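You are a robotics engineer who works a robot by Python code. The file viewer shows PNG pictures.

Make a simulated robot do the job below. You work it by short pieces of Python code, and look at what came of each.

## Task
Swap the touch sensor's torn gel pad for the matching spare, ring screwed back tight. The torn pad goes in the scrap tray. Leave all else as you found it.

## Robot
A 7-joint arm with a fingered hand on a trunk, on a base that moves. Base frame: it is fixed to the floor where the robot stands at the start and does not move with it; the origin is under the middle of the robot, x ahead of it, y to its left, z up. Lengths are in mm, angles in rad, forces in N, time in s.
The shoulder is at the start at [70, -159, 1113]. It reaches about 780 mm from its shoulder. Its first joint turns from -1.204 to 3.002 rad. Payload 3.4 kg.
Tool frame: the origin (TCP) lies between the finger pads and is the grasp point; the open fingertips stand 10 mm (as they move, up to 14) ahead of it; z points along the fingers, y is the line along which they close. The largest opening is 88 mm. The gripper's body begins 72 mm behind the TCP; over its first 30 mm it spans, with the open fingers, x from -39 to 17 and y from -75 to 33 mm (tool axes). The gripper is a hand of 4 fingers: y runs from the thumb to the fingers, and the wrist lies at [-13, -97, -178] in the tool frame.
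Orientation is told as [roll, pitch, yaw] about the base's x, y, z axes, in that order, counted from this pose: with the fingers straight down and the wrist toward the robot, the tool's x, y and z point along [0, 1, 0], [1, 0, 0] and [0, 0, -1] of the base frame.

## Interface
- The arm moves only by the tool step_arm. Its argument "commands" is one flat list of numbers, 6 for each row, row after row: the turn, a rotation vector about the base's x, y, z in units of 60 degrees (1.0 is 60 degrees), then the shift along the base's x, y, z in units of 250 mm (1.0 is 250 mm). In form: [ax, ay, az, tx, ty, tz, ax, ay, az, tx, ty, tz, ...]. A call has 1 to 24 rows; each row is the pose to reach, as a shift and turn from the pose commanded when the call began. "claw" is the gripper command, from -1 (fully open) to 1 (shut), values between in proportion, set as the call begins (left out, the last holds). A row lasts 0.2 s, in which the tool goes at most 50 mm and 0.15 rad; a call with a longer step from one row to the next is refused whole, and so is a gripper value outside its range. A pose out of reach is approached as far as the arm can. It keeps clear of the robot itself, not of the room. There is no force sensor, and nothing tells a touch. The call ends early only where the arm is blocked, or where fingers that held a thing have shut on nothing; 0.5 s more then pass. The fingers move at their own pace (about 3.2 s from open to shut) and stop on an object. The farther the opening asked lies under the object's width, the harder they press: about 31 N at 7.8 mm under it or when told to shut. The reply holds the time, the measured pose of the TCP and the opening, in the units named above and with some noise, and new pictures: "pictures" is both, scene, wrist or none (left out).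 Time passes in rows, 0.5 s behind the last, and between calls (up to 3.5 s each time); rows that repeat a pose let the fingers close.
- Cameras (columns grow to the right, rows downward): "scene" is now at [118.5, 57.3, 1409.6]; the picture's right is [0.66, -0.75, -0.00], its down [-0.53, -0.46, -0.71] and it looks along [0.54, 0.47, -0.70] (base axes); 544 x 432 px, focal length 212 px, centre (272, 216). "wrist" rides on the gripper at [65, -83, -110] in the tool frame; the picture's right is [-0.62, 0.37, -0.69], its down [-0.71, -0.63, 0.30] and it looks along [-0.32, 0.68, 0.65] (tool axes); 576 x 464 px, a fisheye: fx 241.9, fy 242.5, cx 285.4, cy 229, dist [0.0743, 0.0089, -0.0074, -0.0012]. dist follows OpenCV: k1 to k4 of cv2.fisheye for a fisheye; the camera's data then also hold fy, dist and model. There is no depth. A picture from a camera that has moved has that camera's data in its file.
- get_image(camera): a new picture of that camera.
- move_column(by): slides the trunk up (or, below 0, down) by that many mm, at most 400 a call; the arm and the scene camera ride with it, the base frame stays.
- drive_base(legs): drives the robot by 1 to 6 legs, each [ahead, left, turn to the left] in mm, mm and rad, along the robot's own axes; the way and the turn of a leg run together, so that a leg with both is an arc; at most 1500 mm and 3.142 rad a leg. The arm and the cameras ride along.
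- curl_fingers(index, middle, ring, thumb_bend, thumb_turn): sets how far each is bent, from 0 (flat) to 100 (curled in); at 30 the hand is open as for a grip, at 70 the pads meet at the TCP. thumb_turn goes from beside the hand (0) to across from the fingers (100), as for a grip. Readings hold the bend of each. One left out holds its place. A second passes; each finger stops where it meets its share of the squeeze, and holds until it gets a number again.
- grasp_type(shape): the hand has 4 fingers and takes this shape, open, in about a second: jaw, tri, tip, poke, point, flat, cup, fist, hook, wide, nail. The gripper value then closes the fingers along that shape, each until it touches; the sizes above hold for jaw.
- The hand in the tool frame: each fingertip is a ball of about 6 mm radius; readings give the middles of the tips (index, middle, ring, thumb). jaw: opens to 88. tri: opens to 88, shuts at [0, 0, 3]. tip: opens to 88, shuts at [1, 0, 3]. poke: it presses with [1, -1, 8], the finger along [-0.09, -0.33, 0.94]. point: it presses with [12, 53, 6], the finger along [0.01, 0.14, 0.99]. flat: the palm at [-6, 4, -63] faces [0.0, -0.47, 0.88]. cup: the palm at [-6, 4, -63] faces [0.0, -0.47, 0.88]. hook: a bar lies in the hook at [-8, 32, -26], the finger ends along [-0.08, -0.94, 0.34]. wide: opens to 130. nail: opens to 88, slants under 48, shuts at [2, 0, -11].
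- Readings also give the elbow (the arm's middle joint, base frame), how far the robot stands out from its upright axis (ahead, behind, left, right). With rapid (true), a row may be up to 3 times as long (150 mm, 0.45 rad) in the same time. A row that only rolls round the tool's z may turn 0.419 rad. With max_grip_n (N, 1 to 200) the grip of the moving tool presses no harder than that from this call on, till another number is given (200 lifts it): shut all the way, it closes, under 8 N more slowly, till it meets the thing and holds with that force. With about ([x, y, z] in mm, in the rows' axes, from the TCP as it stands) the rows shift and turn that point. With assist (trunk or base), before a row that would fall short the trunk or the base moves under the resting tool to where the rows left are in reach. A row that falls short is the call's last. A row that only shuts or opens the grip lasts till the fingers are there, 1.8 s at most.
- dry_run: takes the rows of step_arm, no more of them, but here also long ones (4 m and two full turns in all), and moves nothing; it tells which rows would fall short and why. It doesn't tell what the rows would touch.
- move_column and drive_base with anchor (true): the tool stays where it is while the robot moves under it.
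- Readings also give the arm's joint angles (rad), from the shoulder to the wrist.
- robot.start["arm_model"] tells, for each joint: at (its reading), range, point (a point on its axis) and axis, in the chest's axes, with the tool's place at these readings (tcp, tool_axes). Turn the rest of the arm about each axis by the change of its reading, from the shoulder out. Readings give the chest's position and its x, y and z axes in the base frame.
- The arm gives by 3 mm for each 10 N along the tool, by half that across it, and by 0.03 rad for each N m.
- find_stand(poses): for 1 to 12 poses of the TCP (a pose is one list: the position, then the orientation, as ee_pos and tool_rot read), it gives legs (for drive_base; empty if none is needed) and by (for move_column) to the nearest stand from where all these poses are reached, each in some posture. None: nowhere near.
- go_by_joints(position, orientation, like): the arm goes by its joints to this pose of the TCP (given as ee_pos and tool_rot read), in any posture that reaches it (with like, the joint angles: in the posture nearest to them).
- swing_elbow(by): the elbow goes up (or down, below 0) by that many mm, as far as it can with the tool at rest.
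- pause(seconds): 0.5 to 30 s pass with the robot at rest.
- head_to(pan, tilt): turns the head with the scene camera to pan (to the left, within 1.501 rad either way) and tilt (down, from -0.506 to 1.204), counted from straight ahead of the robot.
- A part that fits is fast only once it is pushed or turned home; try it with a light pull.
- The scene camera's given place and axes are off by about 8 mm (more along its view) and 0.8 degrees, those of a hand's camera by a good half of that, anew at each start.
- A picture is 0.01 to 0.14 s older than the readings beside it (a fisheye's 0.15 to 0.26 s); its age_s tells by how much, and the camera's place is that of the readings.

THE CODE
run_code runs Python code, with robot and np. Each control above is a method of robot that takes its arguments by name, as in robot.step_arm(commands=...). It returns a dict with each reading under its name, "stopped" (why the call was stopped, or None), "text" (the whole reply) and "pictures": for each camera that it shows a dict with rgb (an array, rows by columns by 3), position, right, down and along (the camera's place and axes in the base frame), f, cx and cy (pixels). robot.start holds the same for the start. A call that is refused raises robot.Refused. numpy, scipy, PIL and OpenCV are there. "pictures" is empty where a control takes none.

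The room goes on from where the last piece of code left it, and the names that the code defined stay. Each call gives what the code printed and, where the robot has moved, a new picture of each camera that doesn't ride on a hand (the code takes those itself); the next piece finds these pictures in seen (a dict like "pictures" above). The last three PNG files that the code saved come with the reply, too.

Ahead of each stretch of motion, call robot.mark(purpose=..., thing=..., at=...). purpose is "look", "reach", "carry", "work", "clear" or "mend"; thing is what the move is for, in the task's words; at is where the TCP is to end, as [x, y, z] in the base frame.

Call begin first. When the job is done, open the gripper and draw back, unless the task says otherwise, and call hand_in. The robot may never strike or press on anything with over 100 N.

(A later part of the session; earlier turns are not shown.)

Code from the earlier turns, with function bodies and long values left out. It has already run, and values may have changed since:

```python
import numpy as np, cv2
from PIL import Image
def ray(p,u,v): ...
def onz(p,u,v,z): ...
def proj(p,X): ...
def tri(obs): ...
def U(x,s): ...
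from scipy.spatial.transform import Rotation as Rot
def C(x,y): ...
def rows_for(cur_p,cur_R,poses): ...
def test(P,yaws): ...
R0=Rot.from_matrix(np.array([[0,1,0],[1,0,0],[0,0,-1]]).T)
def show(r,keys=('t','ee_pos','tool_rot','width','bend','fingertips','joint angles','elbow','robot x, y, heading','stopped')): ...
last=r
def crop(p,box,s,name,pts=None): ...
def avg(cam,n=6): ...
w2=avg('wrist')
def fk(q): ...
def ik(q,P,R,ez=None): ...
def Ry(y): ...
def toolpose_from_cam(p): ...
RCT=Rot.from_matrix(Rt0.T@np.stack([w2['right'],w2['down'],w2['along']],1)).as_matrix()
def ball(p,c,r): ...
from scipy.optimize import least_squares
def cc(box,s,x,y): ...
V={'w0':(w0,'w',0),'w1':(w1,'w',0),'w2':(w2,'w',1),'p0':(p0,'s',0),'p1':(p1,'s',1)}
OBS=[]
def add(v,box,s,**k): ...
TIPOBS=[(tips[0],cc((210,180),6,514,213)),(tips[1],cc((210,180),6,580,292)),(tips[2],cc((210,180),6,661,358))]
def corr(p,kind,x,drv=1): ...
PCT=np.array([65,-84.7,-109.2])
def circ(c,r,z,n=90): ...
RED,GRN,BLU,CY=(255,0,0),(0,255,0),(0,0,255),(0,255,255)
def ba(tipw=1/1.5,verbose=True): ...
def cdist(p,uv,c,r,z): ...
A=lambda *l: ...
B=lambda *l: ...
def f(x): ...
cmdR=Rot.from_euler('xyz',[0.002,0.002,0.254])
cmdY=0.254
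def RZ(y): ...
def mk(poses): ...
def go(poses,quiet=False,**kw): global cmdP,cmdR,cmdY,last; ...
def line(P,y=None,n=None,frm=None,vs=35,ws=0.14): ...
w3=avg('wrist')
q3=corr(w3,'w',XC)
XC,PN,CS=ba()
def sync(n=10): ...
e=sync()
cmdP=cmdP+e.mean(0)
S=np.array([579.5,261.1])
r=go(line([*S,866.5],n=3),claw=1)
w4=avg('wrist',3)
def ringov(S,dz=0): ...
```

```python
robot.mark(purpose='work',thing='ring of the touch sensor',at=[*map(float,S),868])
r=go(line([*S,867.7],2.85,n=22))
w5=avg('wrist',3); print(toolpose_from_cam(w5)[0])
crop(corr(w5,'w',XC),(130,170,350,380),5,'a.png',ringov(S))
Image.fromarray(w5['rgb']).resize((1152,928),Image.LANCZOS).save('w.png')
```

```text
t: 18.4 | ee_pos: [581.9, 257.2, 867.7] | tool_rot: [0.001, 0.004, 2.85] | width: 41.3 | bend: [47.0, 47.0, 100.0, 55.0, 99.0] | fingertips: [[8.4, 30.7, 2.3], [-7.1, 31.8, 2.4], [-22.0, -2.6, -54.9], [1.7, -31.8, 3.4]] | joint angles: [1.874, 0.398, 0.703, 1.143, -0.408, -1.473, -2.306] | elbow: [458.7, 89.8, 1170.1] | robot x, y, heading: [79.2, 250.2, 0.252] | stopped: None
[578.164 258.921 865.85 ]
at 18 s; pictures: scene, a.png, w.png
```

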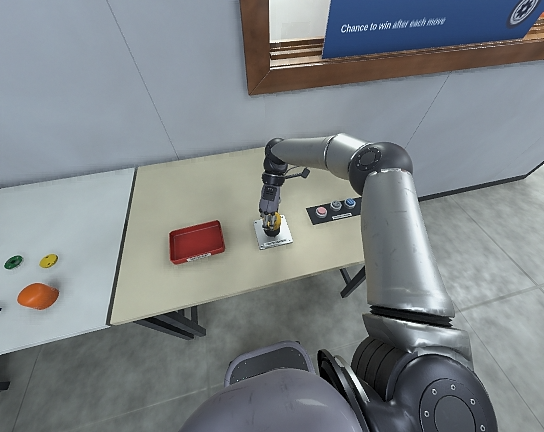

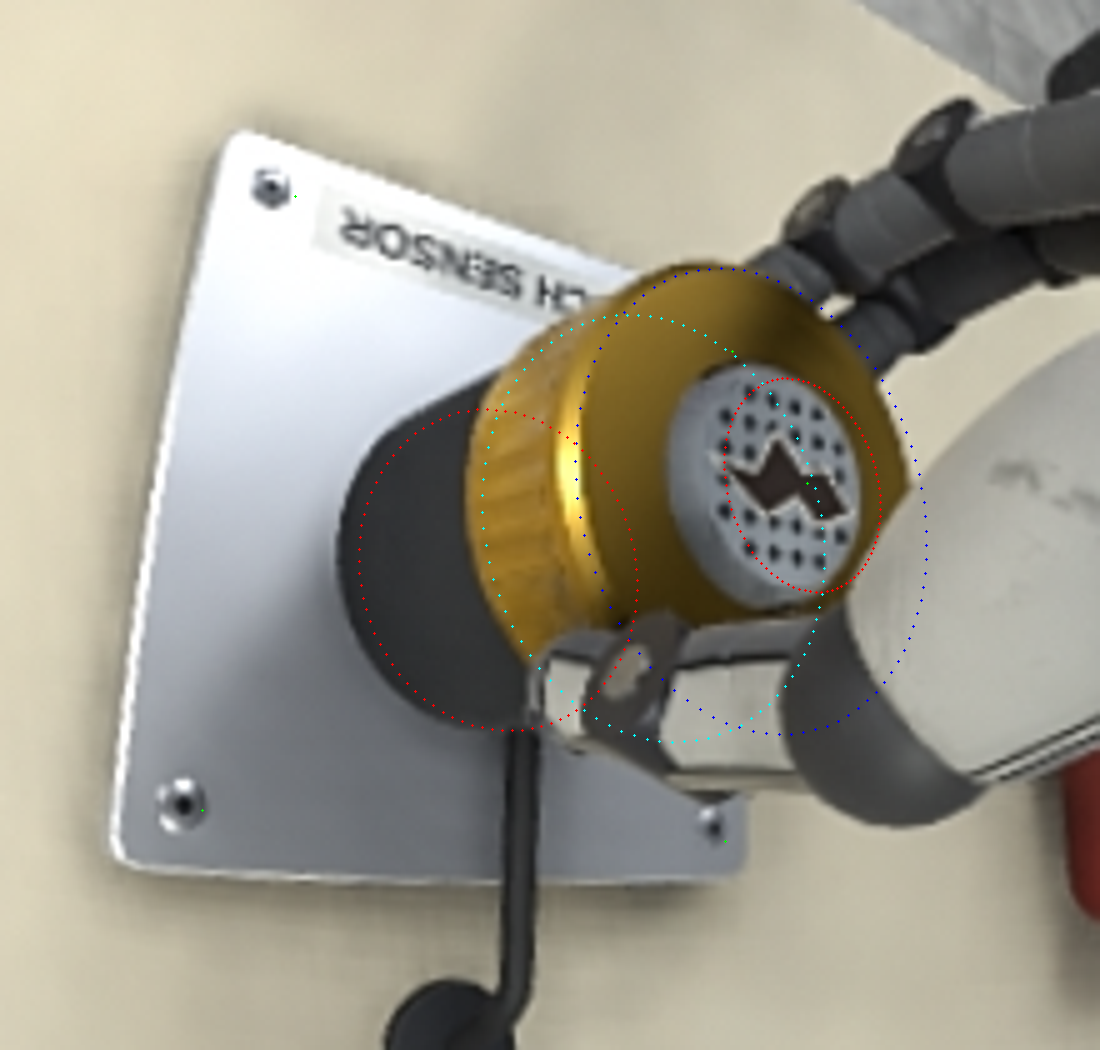

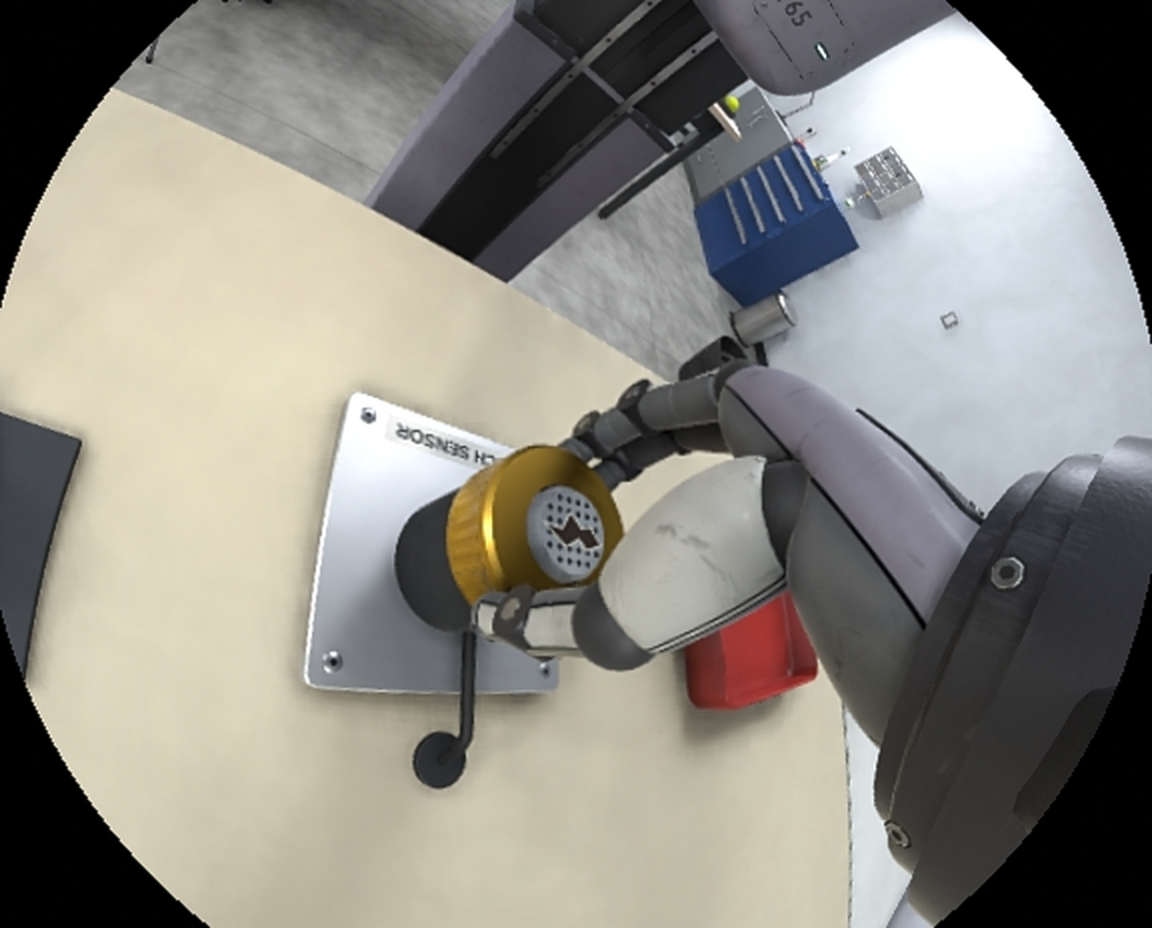

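```python
w5=avg('wrist',8)
V['w4']=(w4,'w',1);V['w5']=(w5,'w',1)
add('w4',(130,170),5,sBL=(273,238),sFL=(184,871),sFR=(714,885),grom=(518,162),torn=(797,477))
add('w5',(130,170),5,sFR=(271,187),sBR=(182,804),sBL=(714,826),torn=(784,478))
add('w5',(0,0),2,grom=(439.5,760),mFL=(82,439))
a=np.array(Image.fromarray(w4['rgb']).crop((210,212,325,322)).resize((805,770),Image.BICUBIC))
b=np.array(Image.fromarray(w5['rgb']).crop((210,212,325,322)).resize((805,770),Image.BICUBIC))
Image.fromarray(np.hstack([a,b])).save('a.png')
def unwrap(p,c,r,z0,z1,yaw,a0=0.9,a1=3.3):
    th=np.linspace(a0,a1,900)+yaw; zz=np.linspace(z1,z0,260)
    T,Z=np.meshgrid(th,zz);X=np.stack([c[0]+r*np.cos(T),c[1]+r*np.sin(T),Z],-1).reshape(-1,3)
    uv=proj(p,X).reshape(*T.shape,2).astype(np.float32)
    return cv2.remap(p['rgb'],uv[...,0],uv[...,1],cv2.INTER_CUBIC)
def pnp(p,obs,sp=2,sr=0.006):
    q0=corr(p,'w',XC)
    def mkq(e):
        q=dict(q0);Rr=Rot.from_rotvec(e[3:]).as_matrix();q['position']=q0['position']+e[:3]
        for k in('right','down','along'):q[k]=Rr@q0[k]
        return q
    s=least_squares(lambda e:np.r_[((proj(mkq(e),[PN[o[0]] for o in obs])-[o[1:] for o in obs])/0.3).ravel(),e[:3]/sp,e[3:]/sr],np.zeros(6),x_scale='jac')
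    return mkq(s.x),s
out=[]
for v,y in(('w4',-0.3),('w5',2.85)):
    q,s=pnp(V[v][0],[o[1:] for o in OBS if o[0]==v]);print(s.x,s.fun*0.3)
    u=unwrap(q,S,29.1,848,876,y);g=u.astype(float).mean(2);g=g-cv2.GaussianBlur(g,(0,0),25)
    out+=[u,np.repeat(np.clip(128+g*8,0,255).astype(np.uint8)[...,None],3,2)]
Image.fromarray(np.vstack([out[0],out[2],out[1],out[3]])).save('b.png')
```

```text
[ 0.276 -0.507  1.419  0.    -0.002 -0.002] [-0.106 -0.051 -0.146 -0.043  0.08  -0.183  0.052  0.203  0.132  0.068  0.041 -0.076  0.213  0.006 -0.076 -0.088]
[-2.605  2.398  1.262 -0.001 -0.01  -0.015] [ 0.382  0.016  0.12   0.301 -0.569  0.9    0.018 -0.547  0.134 -0.484 -0.103  0.011 -0.391  0.36   0.189 -0.033 -0.487 -0.764]
at 18 s; pictures: a.png, b.png
```

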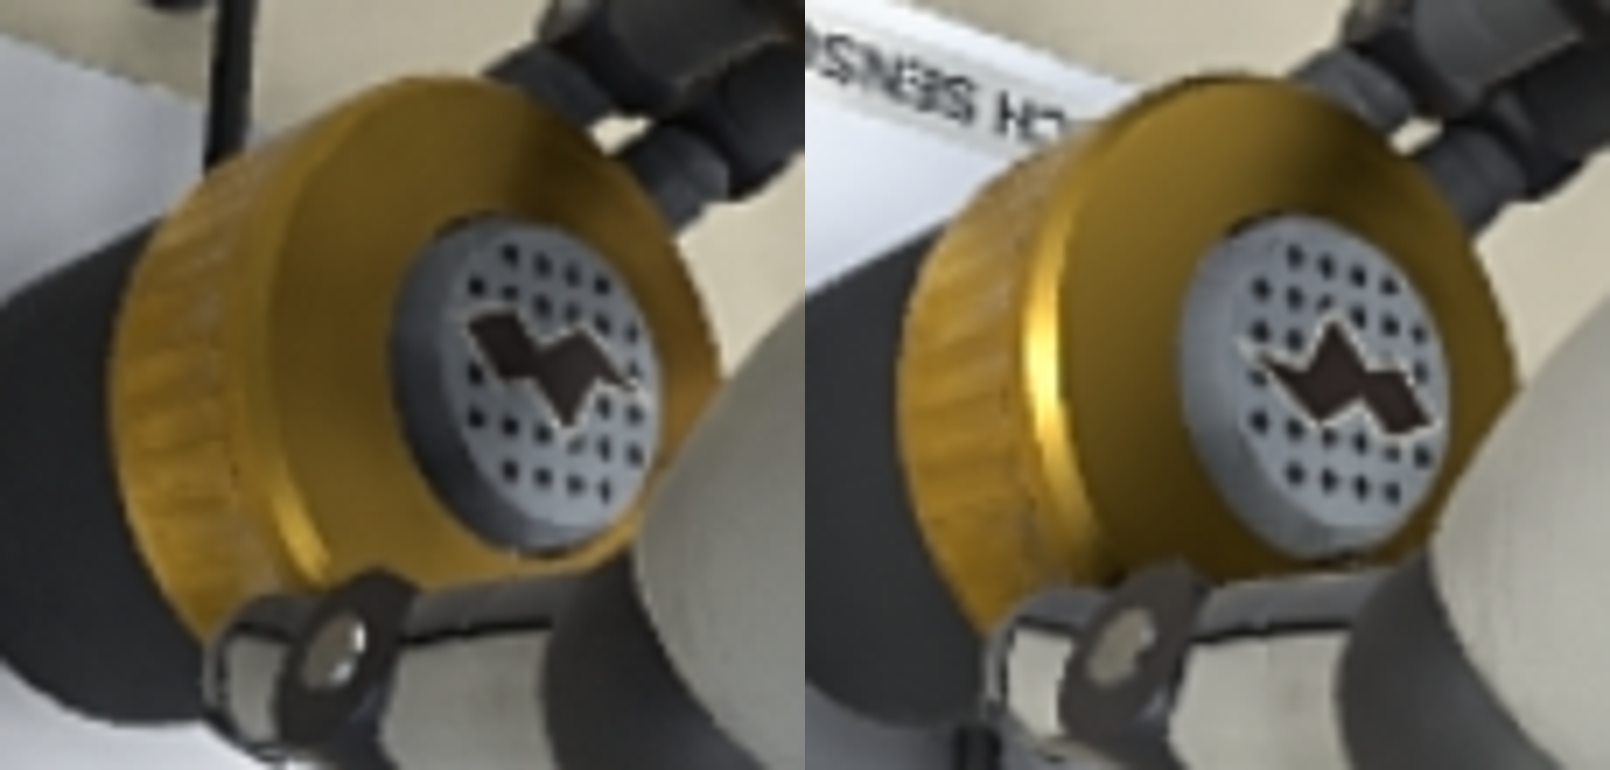

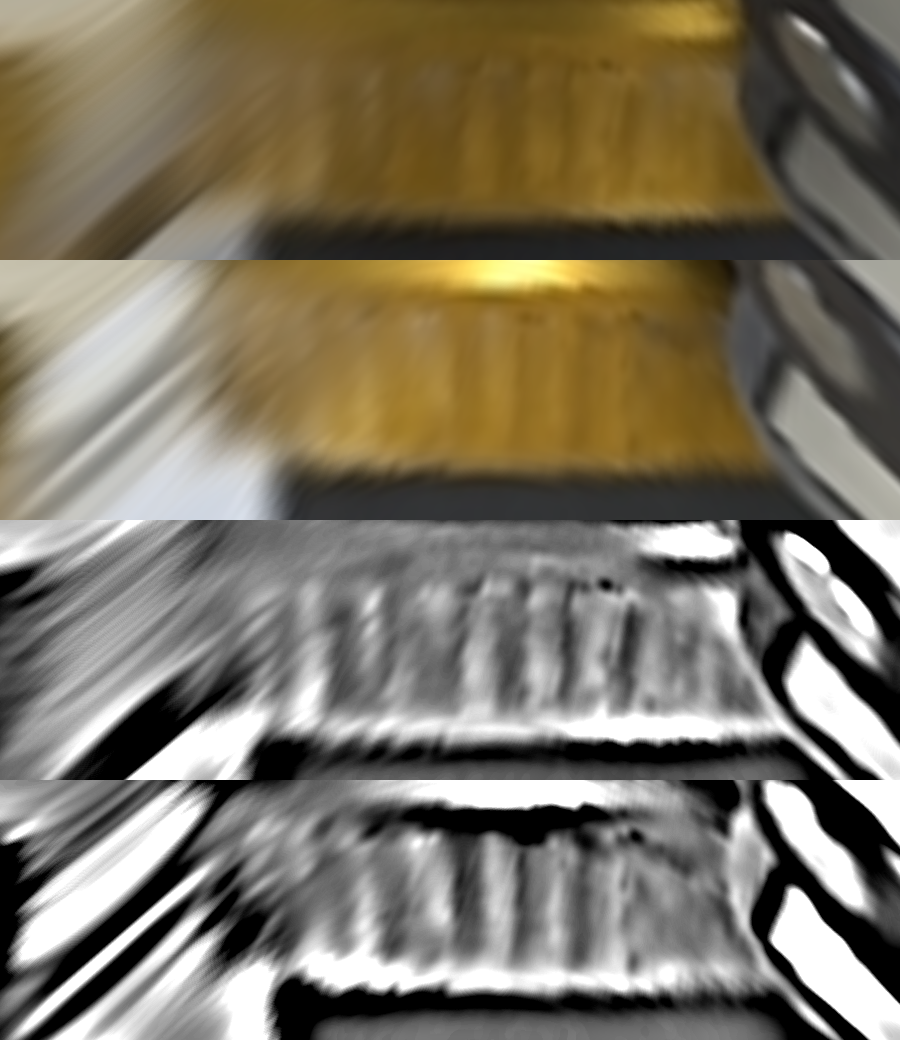

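```python
r=go(line([*S,868.0],3.243,n=3))
w6=avg('wrist',8); print(toolpose_from_cam(w6)[0])
def pair(ps,box=(210,212,325,322),s=7,name='a.png'):
    Image.fromarray(np.hstack([np.array(Image.fromarray(p['rgb']).crop(box).resize(((box[2]-box[0])*s,(box[3]-box[1])*s),Image.BICUBIC)) for p in ps])).save(name)
pair([w5,w6])
crop(corr(w6,'w',XC),(130,170,350,380),5,'b.png',ringov(S))
Image.fromarray(w6['rgb']).resize((1152,928),Image.LANCZOS).save('w.png')
```

```text
t: 19.6 | ee_pos: [580.9, 257.1, 866.6] | tool_rot: [0.003, 0.002, -3.04] | width: 40.9 | bend: [47.0, 46.0, 100.0, 55.0, 100.0] | fingertips: [[8.4, 30.7, 2.3], [-7.1, 31.8, 2.4], [-22.0, -2.6, -54.9], [-0.4, -31.4, 2.0]] | joint angles: [1.845, 0.293, 0.714, 1.061, -0.534, -1.632, -2.59] | elbow: [460.8, 119.8, 1167.7] | robot x, y, heading: [79.2, 250.2, 0.252] | stopped: None
[577.742 256.463 867.36 ]
at 20 s; pictures: scene, a.png, b.png, w.png
```

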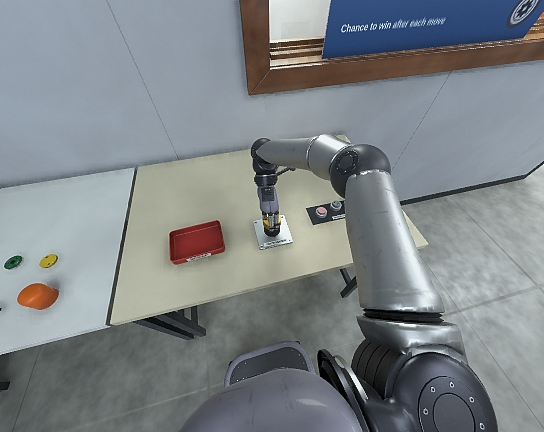

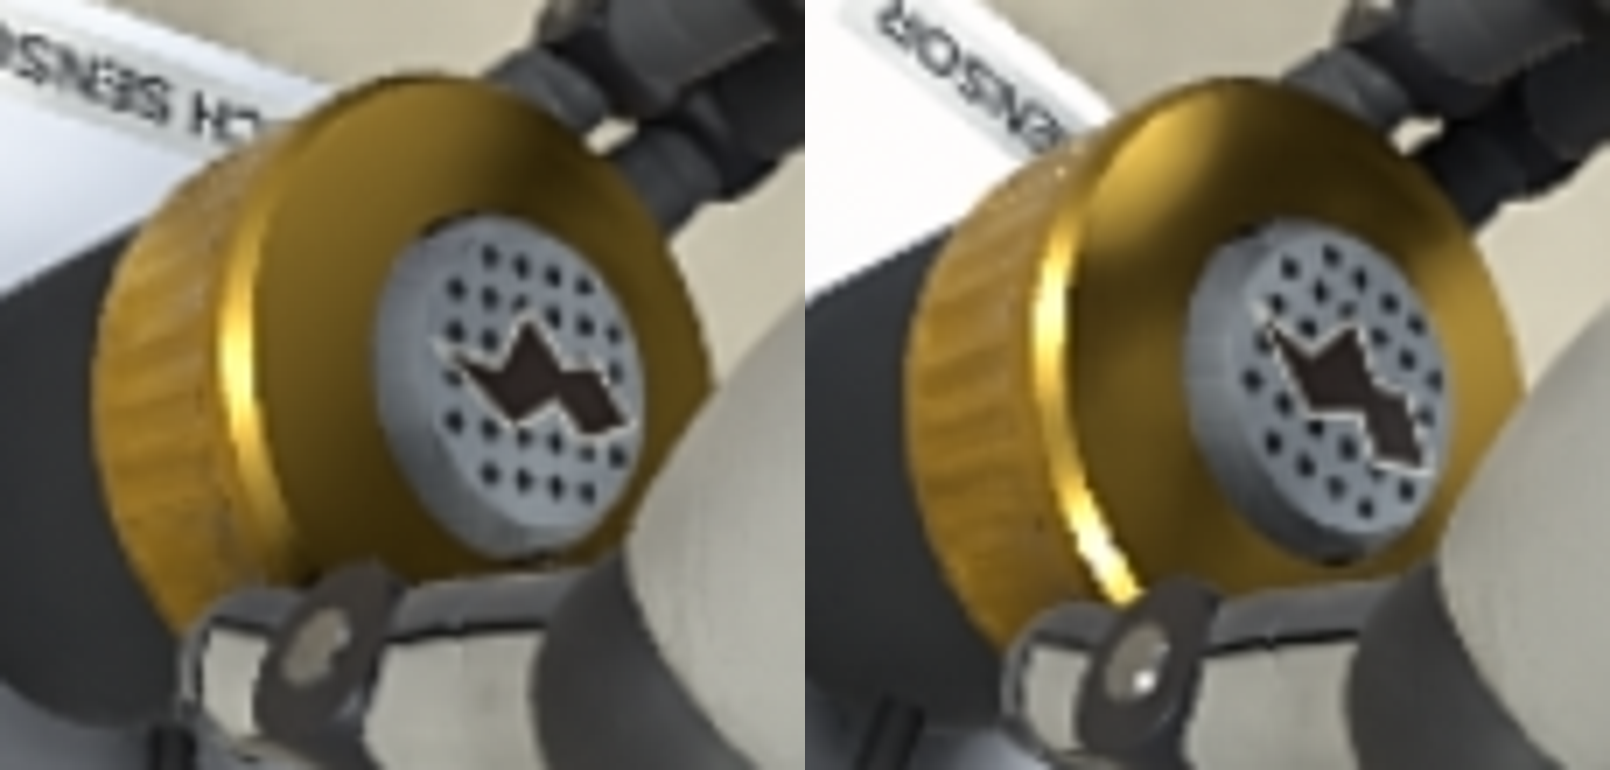

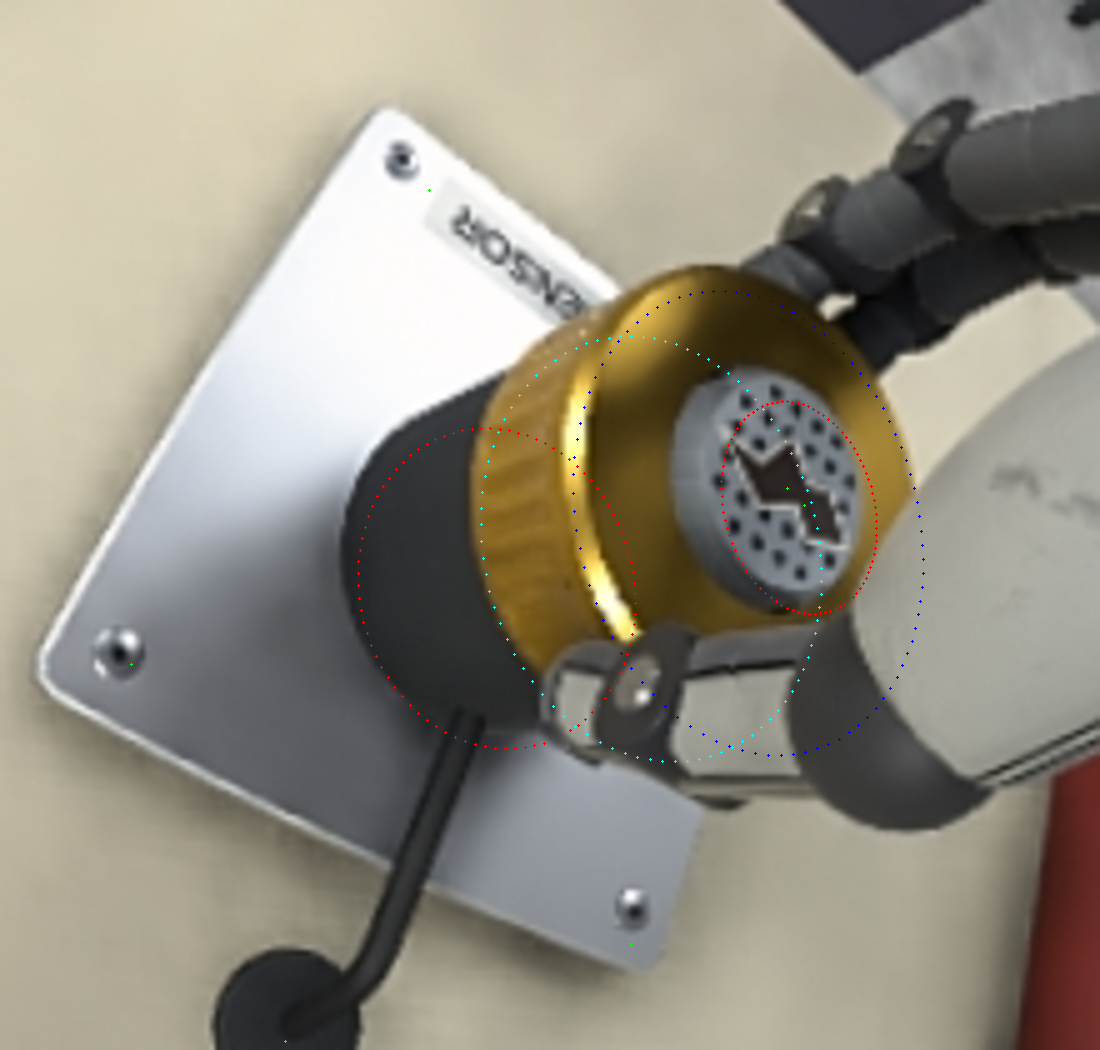

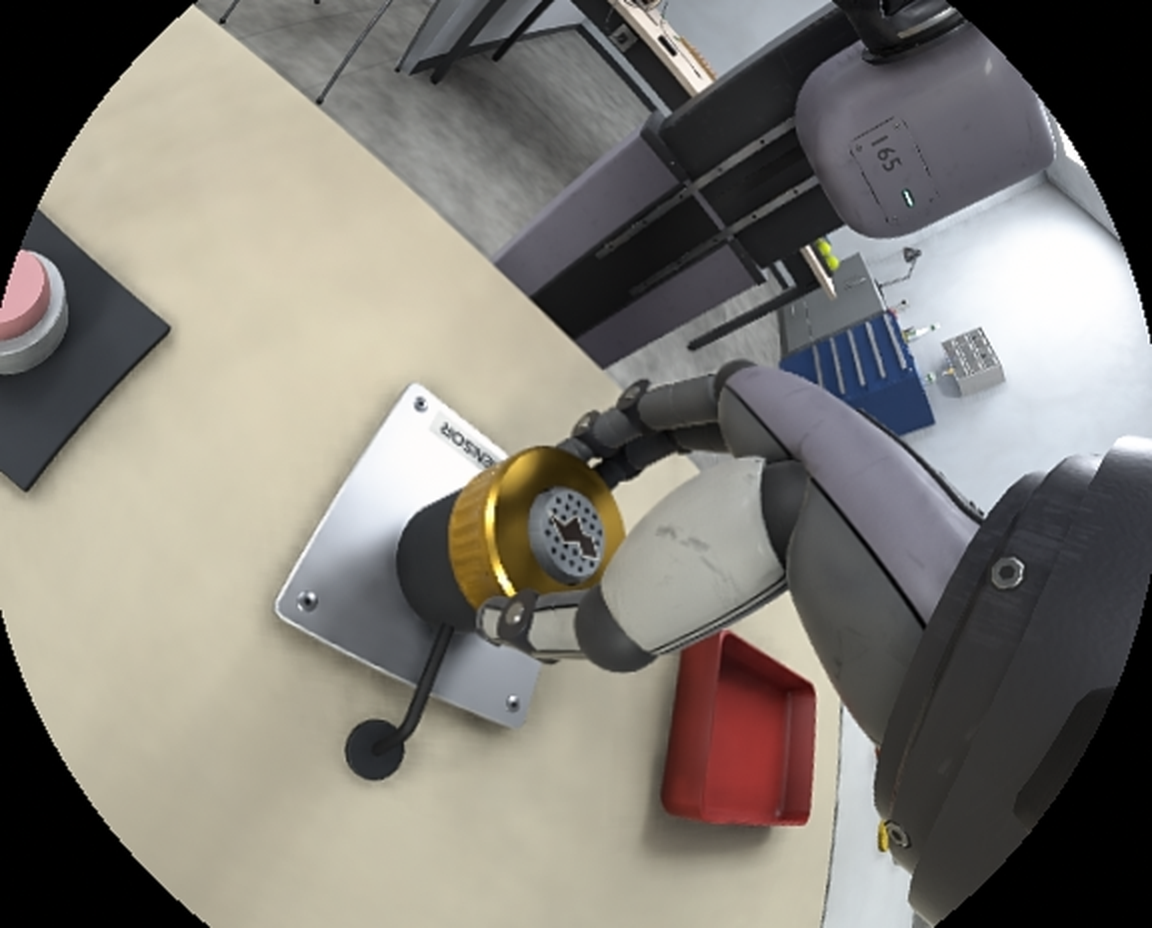

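```python
V['w6']=(w6,'w',1)
add('w6',(130,170),5,sFR=(402,160),sBR=(119,652),sBL=(633,909),torn=(786,482))
add('w6',(0,0),2,grom=(374.5,749),mFL=(171,328),mBL=(26,491))
r=go(line([*S,871.0],n=1))
w7=avg('wrist',6); print(toolpose_from_cam(w7)[0])
pair([w6,w7])
```

```text
t: 20.0 | ee_pos: [580.8, 257.1, 866.9] | tool_rot: [0.005, 0.002, -3.038] | width: 40.9 | bend: [47.0, 46.0, 100.0, 55.0, 100.0] | fingertips: [[8.4, 30.7, 2.3], [-7.1, 31.8, 2.4], [-22.0, -2.6, -54.9], [-0.4, -31.4, 2.0]] | joint angles: [1.848, 0.295, 0.714, 1.066, -0.534, -1.63, -2.588] | elbow: [462.7, 121.3, 1166.9] | robot x, y, heading: [79.2, 250.3, 0.252] | stopped: None
[579.628 257.249 866.941]
at 20 s; pictures: scene, a.png
```

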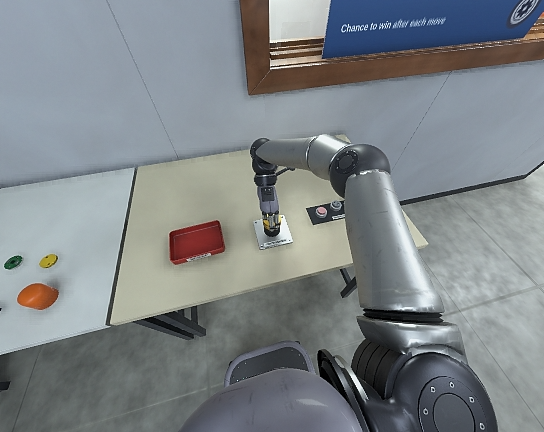

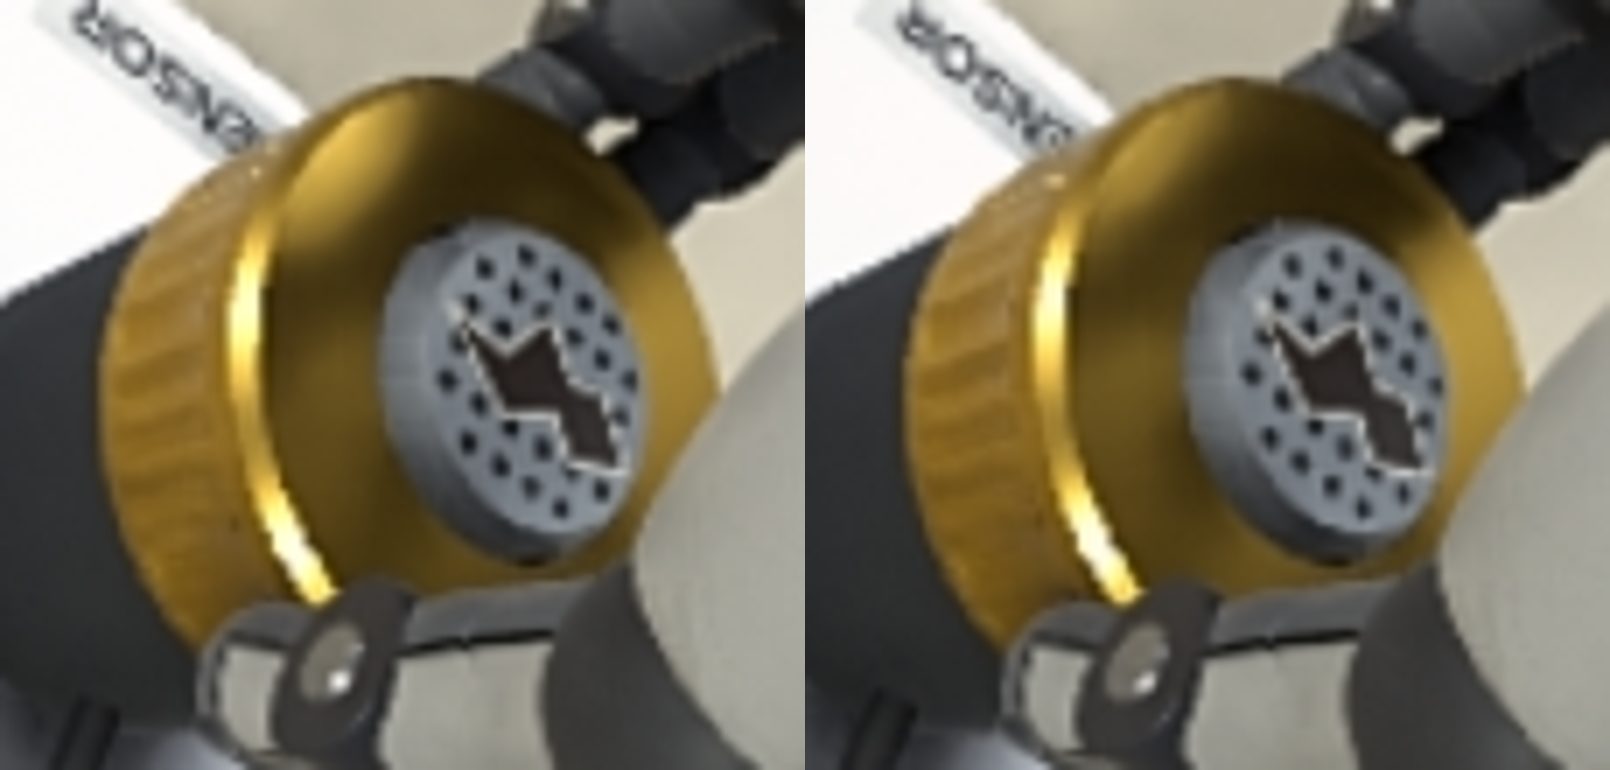

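```python
import inspect
def ba(tipw=1/1.5,verbose=True,sp=1.0,sr=0.003):
    names=sorted({o[1] for o in OBS}); vs=list(V)
    X0=[]
    for n in names:
        o=[o for o in OBS if o[1]==n][0]; X0.append(PN[n] if n in PN else onz(V[o[0]][0],o[2],o[3],803))
    nv=len(vs)
    def cams(x):
        out={}
        for i,v in enumerate(vs):
            q=corr(*V[v][:2],x,V[v][2]); e=x[15+6*i:21+6*i]
            Rr=Rot.from_rotvec(e[3:]).as_matrix()
            q['position']=q['position']+e[:3]
            for k in('right','down','along'):q[k]=Rr@q[k]
            out[v]=q
        return out
    byv={v:[o for o in OBS if o[0]==v] for v in vs}
    def res(x):
        Pn=dict(zip(names,x[15+6*nv:].reshape(-1,3))); cs=cams(x); r=[]
        for v in vs:
            if byv[v]: r+=list(((proj(cs[v],[Pn[o[1]] for o in byv[v]])-[o[2:] for o in byv[v]])/0.3).ravel())
        r+=list(x[:15]/np.array([3,3,4,.006,.006,.006,5,5,8,.01,.01,.01,2,2,.003]))
        r+=list((x[15:15+6*nv].reshape(-1,6)/np.array([sp]*3+[sr]*3)).ravel())
        for grp in (['mFL','mFR','mBL','mBR','lTL','lTR','lBL','lBR'],['sFL','sFR','sBL','sBR']):
            z=np.array([Pn[g][2] for g in grp]); r+=list((z-z.mean())/0.2)
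        pt=dict(w2);pt.update(position=PCT,right=RCT[:,0],down=RCT[:,1],along=RCT[:,2]);pt=corr(pt,'w',x)
        for t,uv in TIPOBS: r+=list((proj(pt,t)[0]-uv)*tipw)
        return np.array(r)
    s=least_squares(res,np.r_[np.zeros(15+6*nv),np.ravel(X0)],loss='soft_l1',f_scale=2,x_scale='jac')
    x=s.x; Pn=dict(zip(names,x[15+6*nv:].reshape(-1,3)))
    sd=np.sqrt(np.diag(np.linalg.pinv(s.jac.T@s.jac)))
    if verbose:
        print('cam',x[:15],'\nsd',sd[:15],'rms px',np.sqrt(np.mean(s.fun[:2*len(OBS)]**2))*0.3, 'tips',s.fun[-2*len(TIPOBS):]/tipw)
        for i,n in enumerate(names): print(n,Pn[n],sd[15+6*nv+3*i:18+6*nv+3*i])
        for i,v in enumerate(vs): print(v,x[15+6*i:21+6*i])
    return x[:15],Pn,cams(x)
PCT=np.array([65,-83.3,-109.8])
XC,PN,CS=ba()
def camT():
    pt=dict(w2);pt.update(position=PCT,right=RCT[:,0],down=RCT[:,1],along=RCT[:,2]);return corr(pt,'w',XC)
def truetool(q):
    c=camT();Rc=np.stack([q['right'],q['down'],q['along']],1);Rt=Rc@np.stack([c['right'],c['down'],c['along']],1).T
    return q['position']-Rt@c['position'],Rt
for v in('w2','w3','w4','w5','w6'):
    t,Rt=truetool(CS[v]);print(v,t,(Rot.from_matrix(Rt)*R0.inv()).as_euler('xyz'),Rt.T@(PN['torn']-t))
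```

```text
cam [ 2.08   2.538  2.251 -0.007 -0.009  0.003  1.255 -0.491 -4.009  0.006  0.004  0.008  1.    -1.259  0.002] 
sd [0.761 0.636 0.985 0.003 0.003 0.003 3.375 3.378 3.39  0.005 0.005 0.004 1.437 1.647 0.002] rms px 0.2114391861509958 tips [0.193 0.265 0.405 0.117 0.036 0.84 ]
blue [687.16  -17.07  822.671] [1.288 1.314 1.28 ]
grey [677.537  34.495 822.459] [1.12  1.152 1.266]
grom [653.957 279.327 799.713] [0.73  0.657 1.272]
lBL [623.452  49.942 801.223] [0.949 1.04  1.254]
lBR [641.046 -18.556 801.244] [1.159 1.255 1.258]
lTL [633.991  52.673 801.334] [0.97  1.056 1.258]
lTR [651.856 -15.626 801.323] [1.179 1.263 1.261]
mBL [673.833 140.184 801.11 ] [0.819 0.852 1.253]
mBR [726.134 -73.8   801.194] [1.57  1.572 1.266]
mFL [602.388 122.184 801.024] [0.723 0.809 1.247]
mFR [654.335 -91.523 801.129] [1.404 1.525 1.265]
pink [648.007  90.127 822.65 ] [0.951 0.958 1.286]
sBL [608.687 315.302 807.376] [0.671 0.681 1.224]
sBR [630.973 226.248 807.135] [0.622 0.602 1.229]
sFL [519.917 293.081 807.196] [0.619 0.653 1.233]
sFR [541.816 204.067 807.022] [0.593 0.61  1.212]
torn [580.113 260.69  874.344] [0.531 0.55  1.081]
w0 [ 0.268  0.517  0.032 -0.001 -0.001  0.002]
w1 [-0.322 -0.708  0.393  0.002  0.001 -0.   ]
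w2 [-0.272 -0.181 -0.416  0.003  0.002  0.002]
p0 [ 0.298 -0.134 -0.12   0.     0.    -0.   ]
p1 [-0.132  0.246  0.203 -0.    -0.001 -0.   ]
w3 [ 0.183  0.255 -0.699 -0.     0.     0.007]
w4 [ 0.153  0.197  0.687 -0.002  0.     0.002]
w5 [ 0.368  0.821  0.351 -0.001  0.002 -0.007]
w6 [-0.558 -1.113 -0.437  0.001 -0.003 -0.041]
w2 [569.041 265.843 959.235] [0.005 0.004 0.256] [-8.256  9.717 84.814]
w3 [576.662 262.951 903.661] [ 0.004 -0.001 -0.291] [-1.287  3.918 29.316]
w4 [579.15  263.199 865.203] [ 0.001  0.    -0.291] [-2.12   1.64  -9.143]
w5 [580.255 259.678 865.649] [0.005 0.002 2.842] [-0.881  0.415 -8.7  ]
w6 [581.077 259.207 866.153] [ 0.004  0.001 -3.081] [-1.503  0.861 -8.199]
at 20 s; pictures: none, as the robot has not moved
```

```python
w8=avg('wrist',6); print(toolpose_from_cam(w8)[0], w8['age_s'])
pair([w7,w8])
```

```text
[581.022 257.388 866.345] 0.237
at 20 s; pictures: a.png
```

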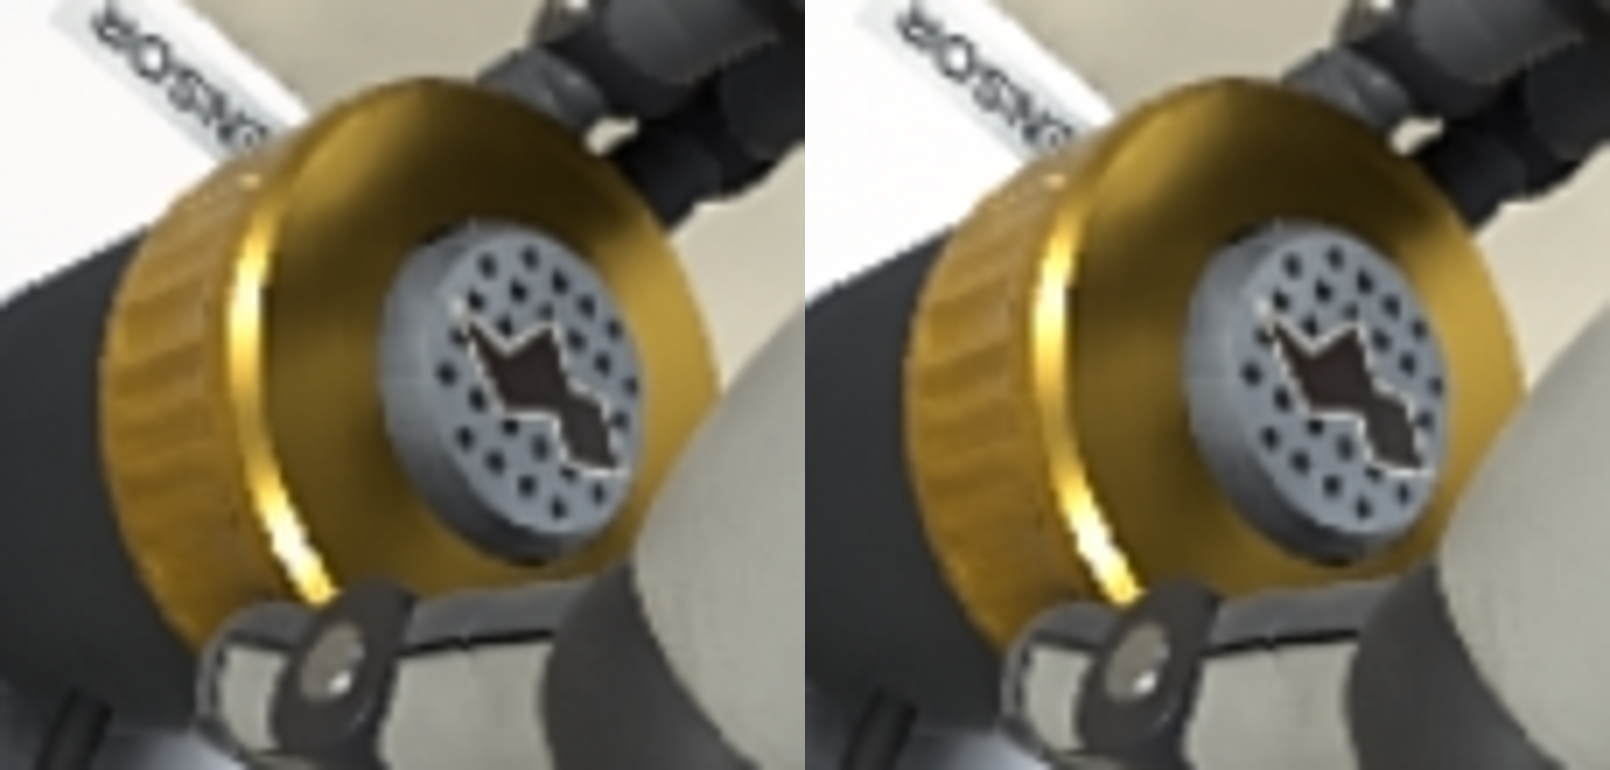

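```python
r=robot.pause(seconds=0.5); show(r)
w8=avg('wrist',6); print(toolpose_from_cam(w8)[0], w8['age_s'])
pair([w7,w8])
S=np.array([580.2,260.6])
print(go(line([*S,866.5],-0.3,n=24),dry=True)['text'])
```

```text
t: 20.5 | ee_pos: [580.8, 257.1, 867.0] | tool_rot: [0.005, 0.002, -3.038] | width: 40.9 | bend: [47.0, 46.0, 100.0, 55.0, 100.0] | fingertips: [[8.4, 30.7, 2.3], [-7.1, 31.8, 2.4], [-22.0, -2.6, -54.9], [-0.3, -30.7, 3.1]] | joint angles: [1.85, 0.295, 0.712, 1.068, -0.536, -1.628, -2.588] | elbow: [462.7, 121.3, 1166.9] | robot x, y, heading: [79.2, 250.3, 0.252] | stopped: None
[581.012 257.327 866.382] 0.248
every row is in reach
fingertips at the last pose, as now bent (base frame): [[612.0, 259.0, 863.0], [609.0, 245.0, 863.0], [571.0, 241.0, 921.0], [551.0, 270.0, 863.0]]
at 21 s; pictures: scene, a.png
```

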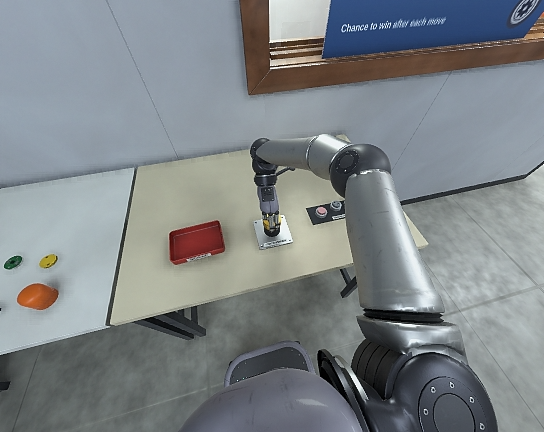

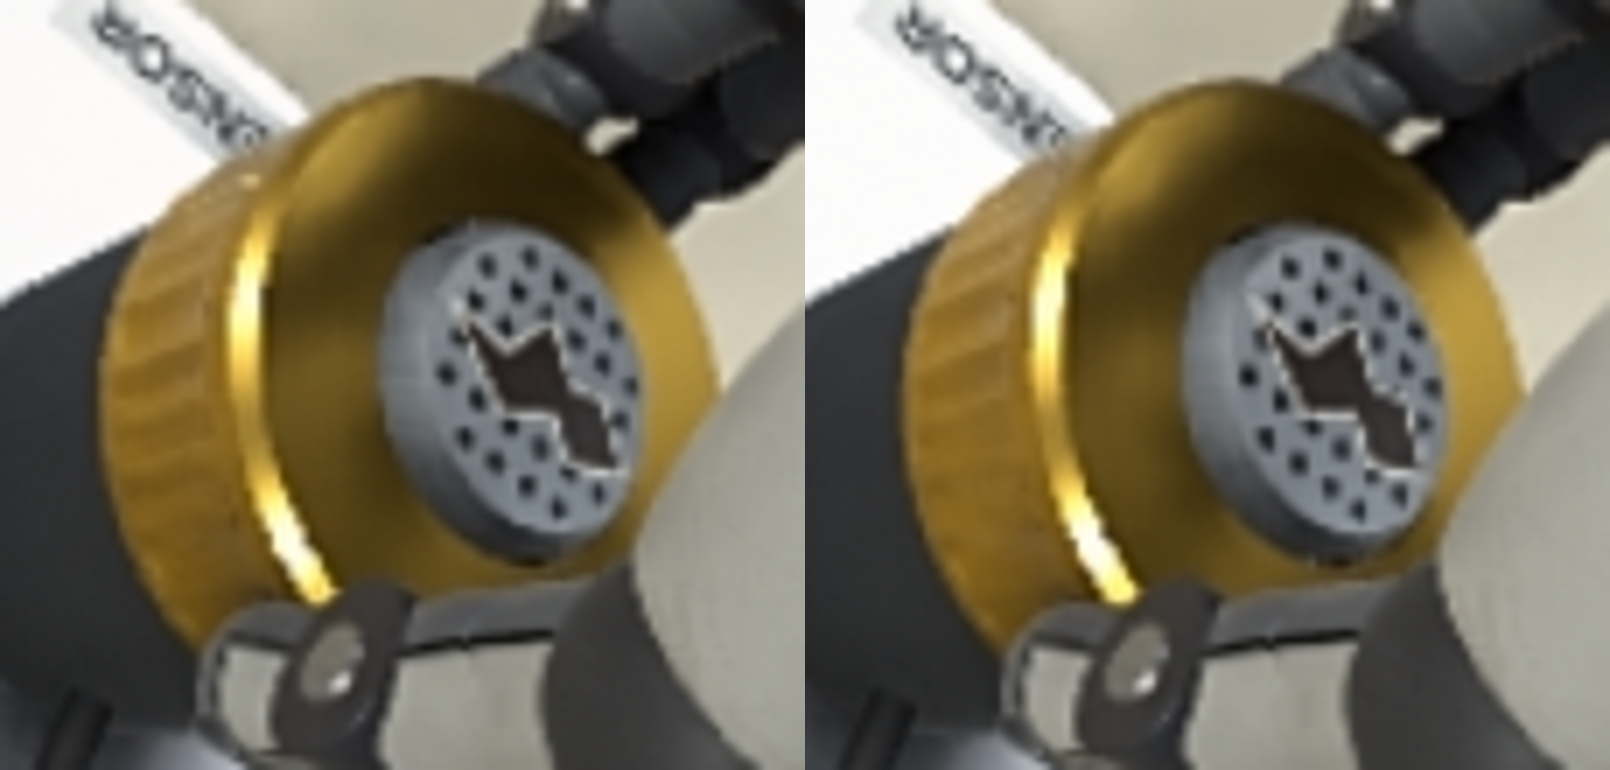

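```python
robot.mark(purpose='work',thing='ring of the touch sensor',at=[*map(float,S),867])
r=go(line([*S,866.5],n=4),claw=-0.76)
if r['width']<70:
    r=go(line([*S,866.5],n=1),claw=-0.76)
assert r['width']>70
r=go(line([*S,866.5],-0.3,n=18))
print(go(line([*S,869],3.24,n=24),dry=True)['text'])
r=go(line([*S,866.5],n=1),claw=1)
w9=avg('wrist',6); print(toolpose_from_cam(w9)[0])
pair([w4,w9])
```

```text
t: 22.4 | ee_pos: [580.3, 260.3, 866.7] | tool_rot: [0.001, 0.001, -3.041] | width: 78.1 | bend: [36.0, 35.0, 95.0, 33.0, 98.0] | fingertips: [[7.4, 43.6, 2.4], [-7.5, 43.8, 4.9], [-20.6, -5.4, -46.9], [0.3, -45.4, 2.8]] | joint angles: [1.845, 0.291, 0.712, 1.065, -0.529, -1.627, -2.59] | elbow: [459.6, 123.9, 1165.6] | robot x, y, heading: [79.2, 250.3, 0.252] | stopped: None
t: 26.6 | ee_pos: [580.9, 261.3, 867.0] | tool_rot: [0.001, 0.003, -0.302] | width: 78.1 | bend: [35.0, 35.0, 95.0, 33.0, 98.0] | fingertips: [[7.4, 43.6, 2.4], [-7.5, 43.8, 4.9], [-20.6, -5.4, -46.9], [0.3, -45.4, 2.8]] | joint angles: [2.44, -0.159, 0.19, 2.044, 1.367, 0.461, -0.653] | elbow: [364.9, 213.7, 1305.4] | robot x, y, heading: [79.2, 250.2, 0.252] | stopped: None
every row is in reach
fingertips at the last pose, as now bent (base frame): [[537.0, 249.0, 866.0], [536.0, 263.0, 865.0], [584.0, 282.0, 916.0], [625.0, 265.0, 866.0]]
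t: 29.5 | ee_pos: [581.0, 261.3, 867.1] | tool_rot: [-0.002, 0.003, -0.3] | width: 42.0 | bend: [47.0, 46.0, 100.0, 55.0, 99.0] | fingertips: [[8.3, 31.4, 3.3], [-7.5, 31.8, 3.5], [-20.2, -5.7, -53.4], [0.0, -30.8, 3.1]] | joint angles: [2.44, -0.157, 0.19, 2.042, 1.365, 0.459, -0.654] | elbow: [367.0, 208.5, 1306.7] | robot x, y, heading: [79.2, 250.3, 0.252] | stopped: None
[579.267 260.695 865.741]
at 29 s; pictures: scene, a.png
```

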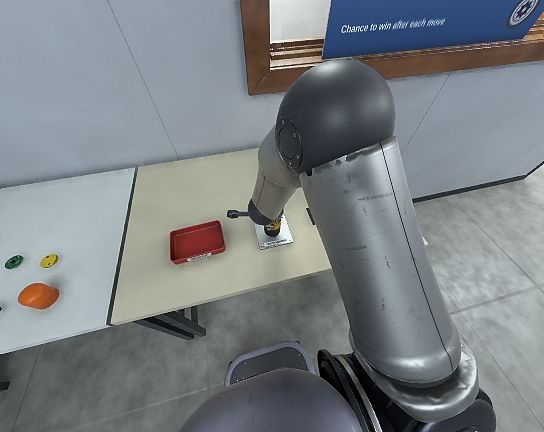

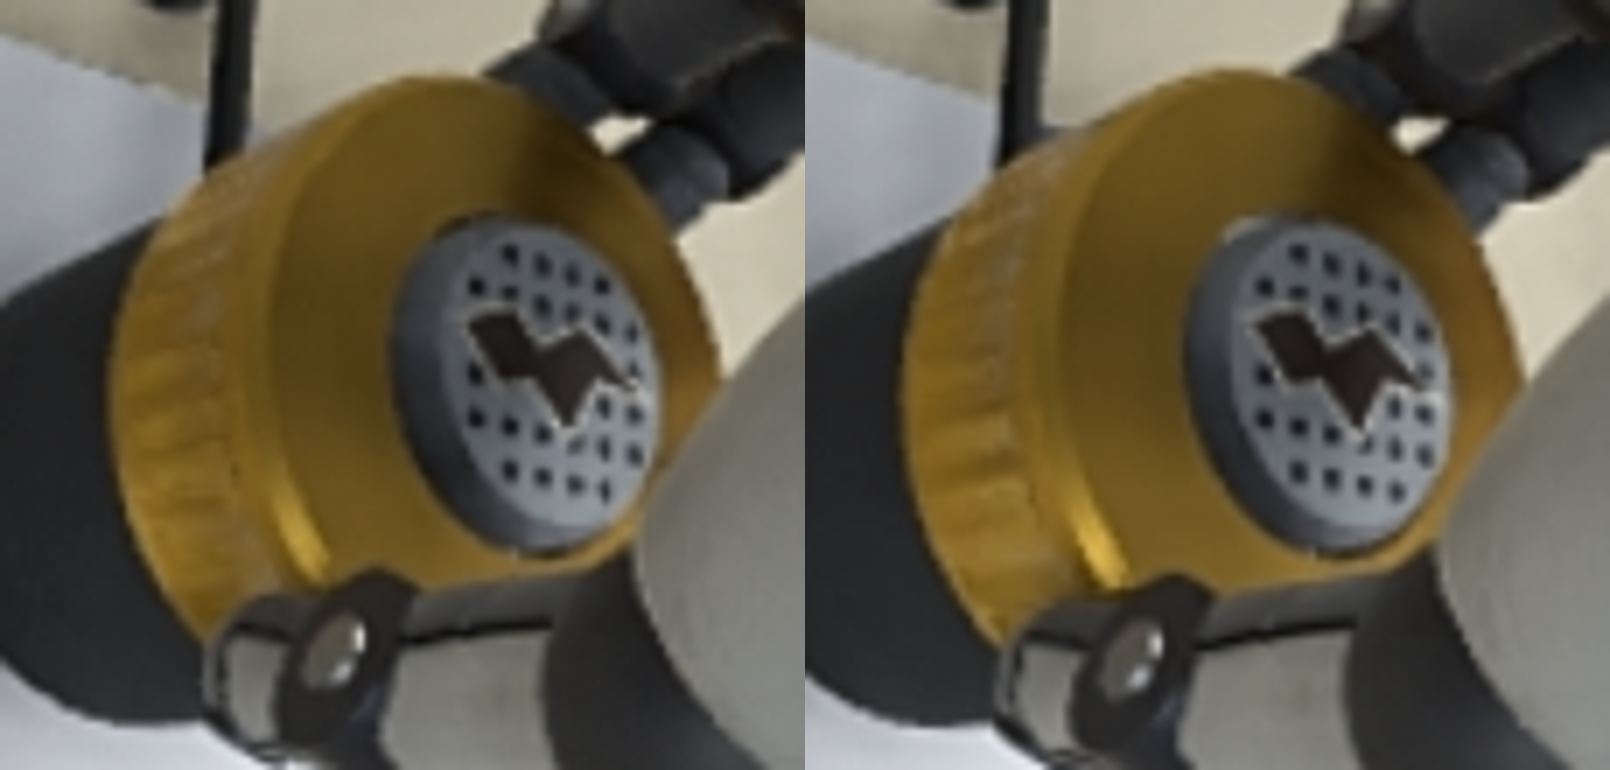

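```python
path=[([*S,869.5+0.6*i/12],-0.3+1.77*i/12) for i in range(1,13)]
r=go(path)
if r['ee_pos'][2]<869.2:
    r=go(line([*S,871],3.24,n=12))
w10=avg('wrist',6); print(toolpose_from_cam(w10)[0])
pair([w9,w10])
```

```text
t: 32.6 | ee_pos: [579.5, 258.1, 866.8] | tool_rot: [0.0, 0.003, 1.471] | width: 40.6 | bend: [47.0, 46.0, 100.0, 55.0, 100.0] | fingertips: [[8.3, 31.4, 3.3], [-7.5, 31.8, 3.5], [-20.4, -3.6, -55.5], [0.0, -30.8, 3.1]] | joint angles: [2.234, 0.656, 0.396, 1.778, -0.157, -0.445, -1.37] | elbow: [413.5, 8.0, 1230.0] | robot x, y, heading: [79.2, 250.3, 0.252] | stopped: None
t: 35.6 | ee_pos: [582.1, 258.1, 868.5] | tool_rot: [0.001, 0.0, -3.046] | width: 40.6 | bend: [47.0, 46.0, 100.0, 55.0, 100.0] | fingertips: [[8.3, 31.4, 3.3], [-7.3, 31.9, 3.5], [-20.4, -3.6, -55.5], [0.0, -30.8, 3.1]] | joint angles: [1.848, 0.297, 0.716, 1.066, -0.531, -1.632, -2.585] | elbow: [459.4, 119.7, 1165.9] | robot x, y, heading: [79.2, 250.3, 0.252] | stopped: None
[581.44  258.068 867.245]
at 36 s; pictures: scene, a.png
```

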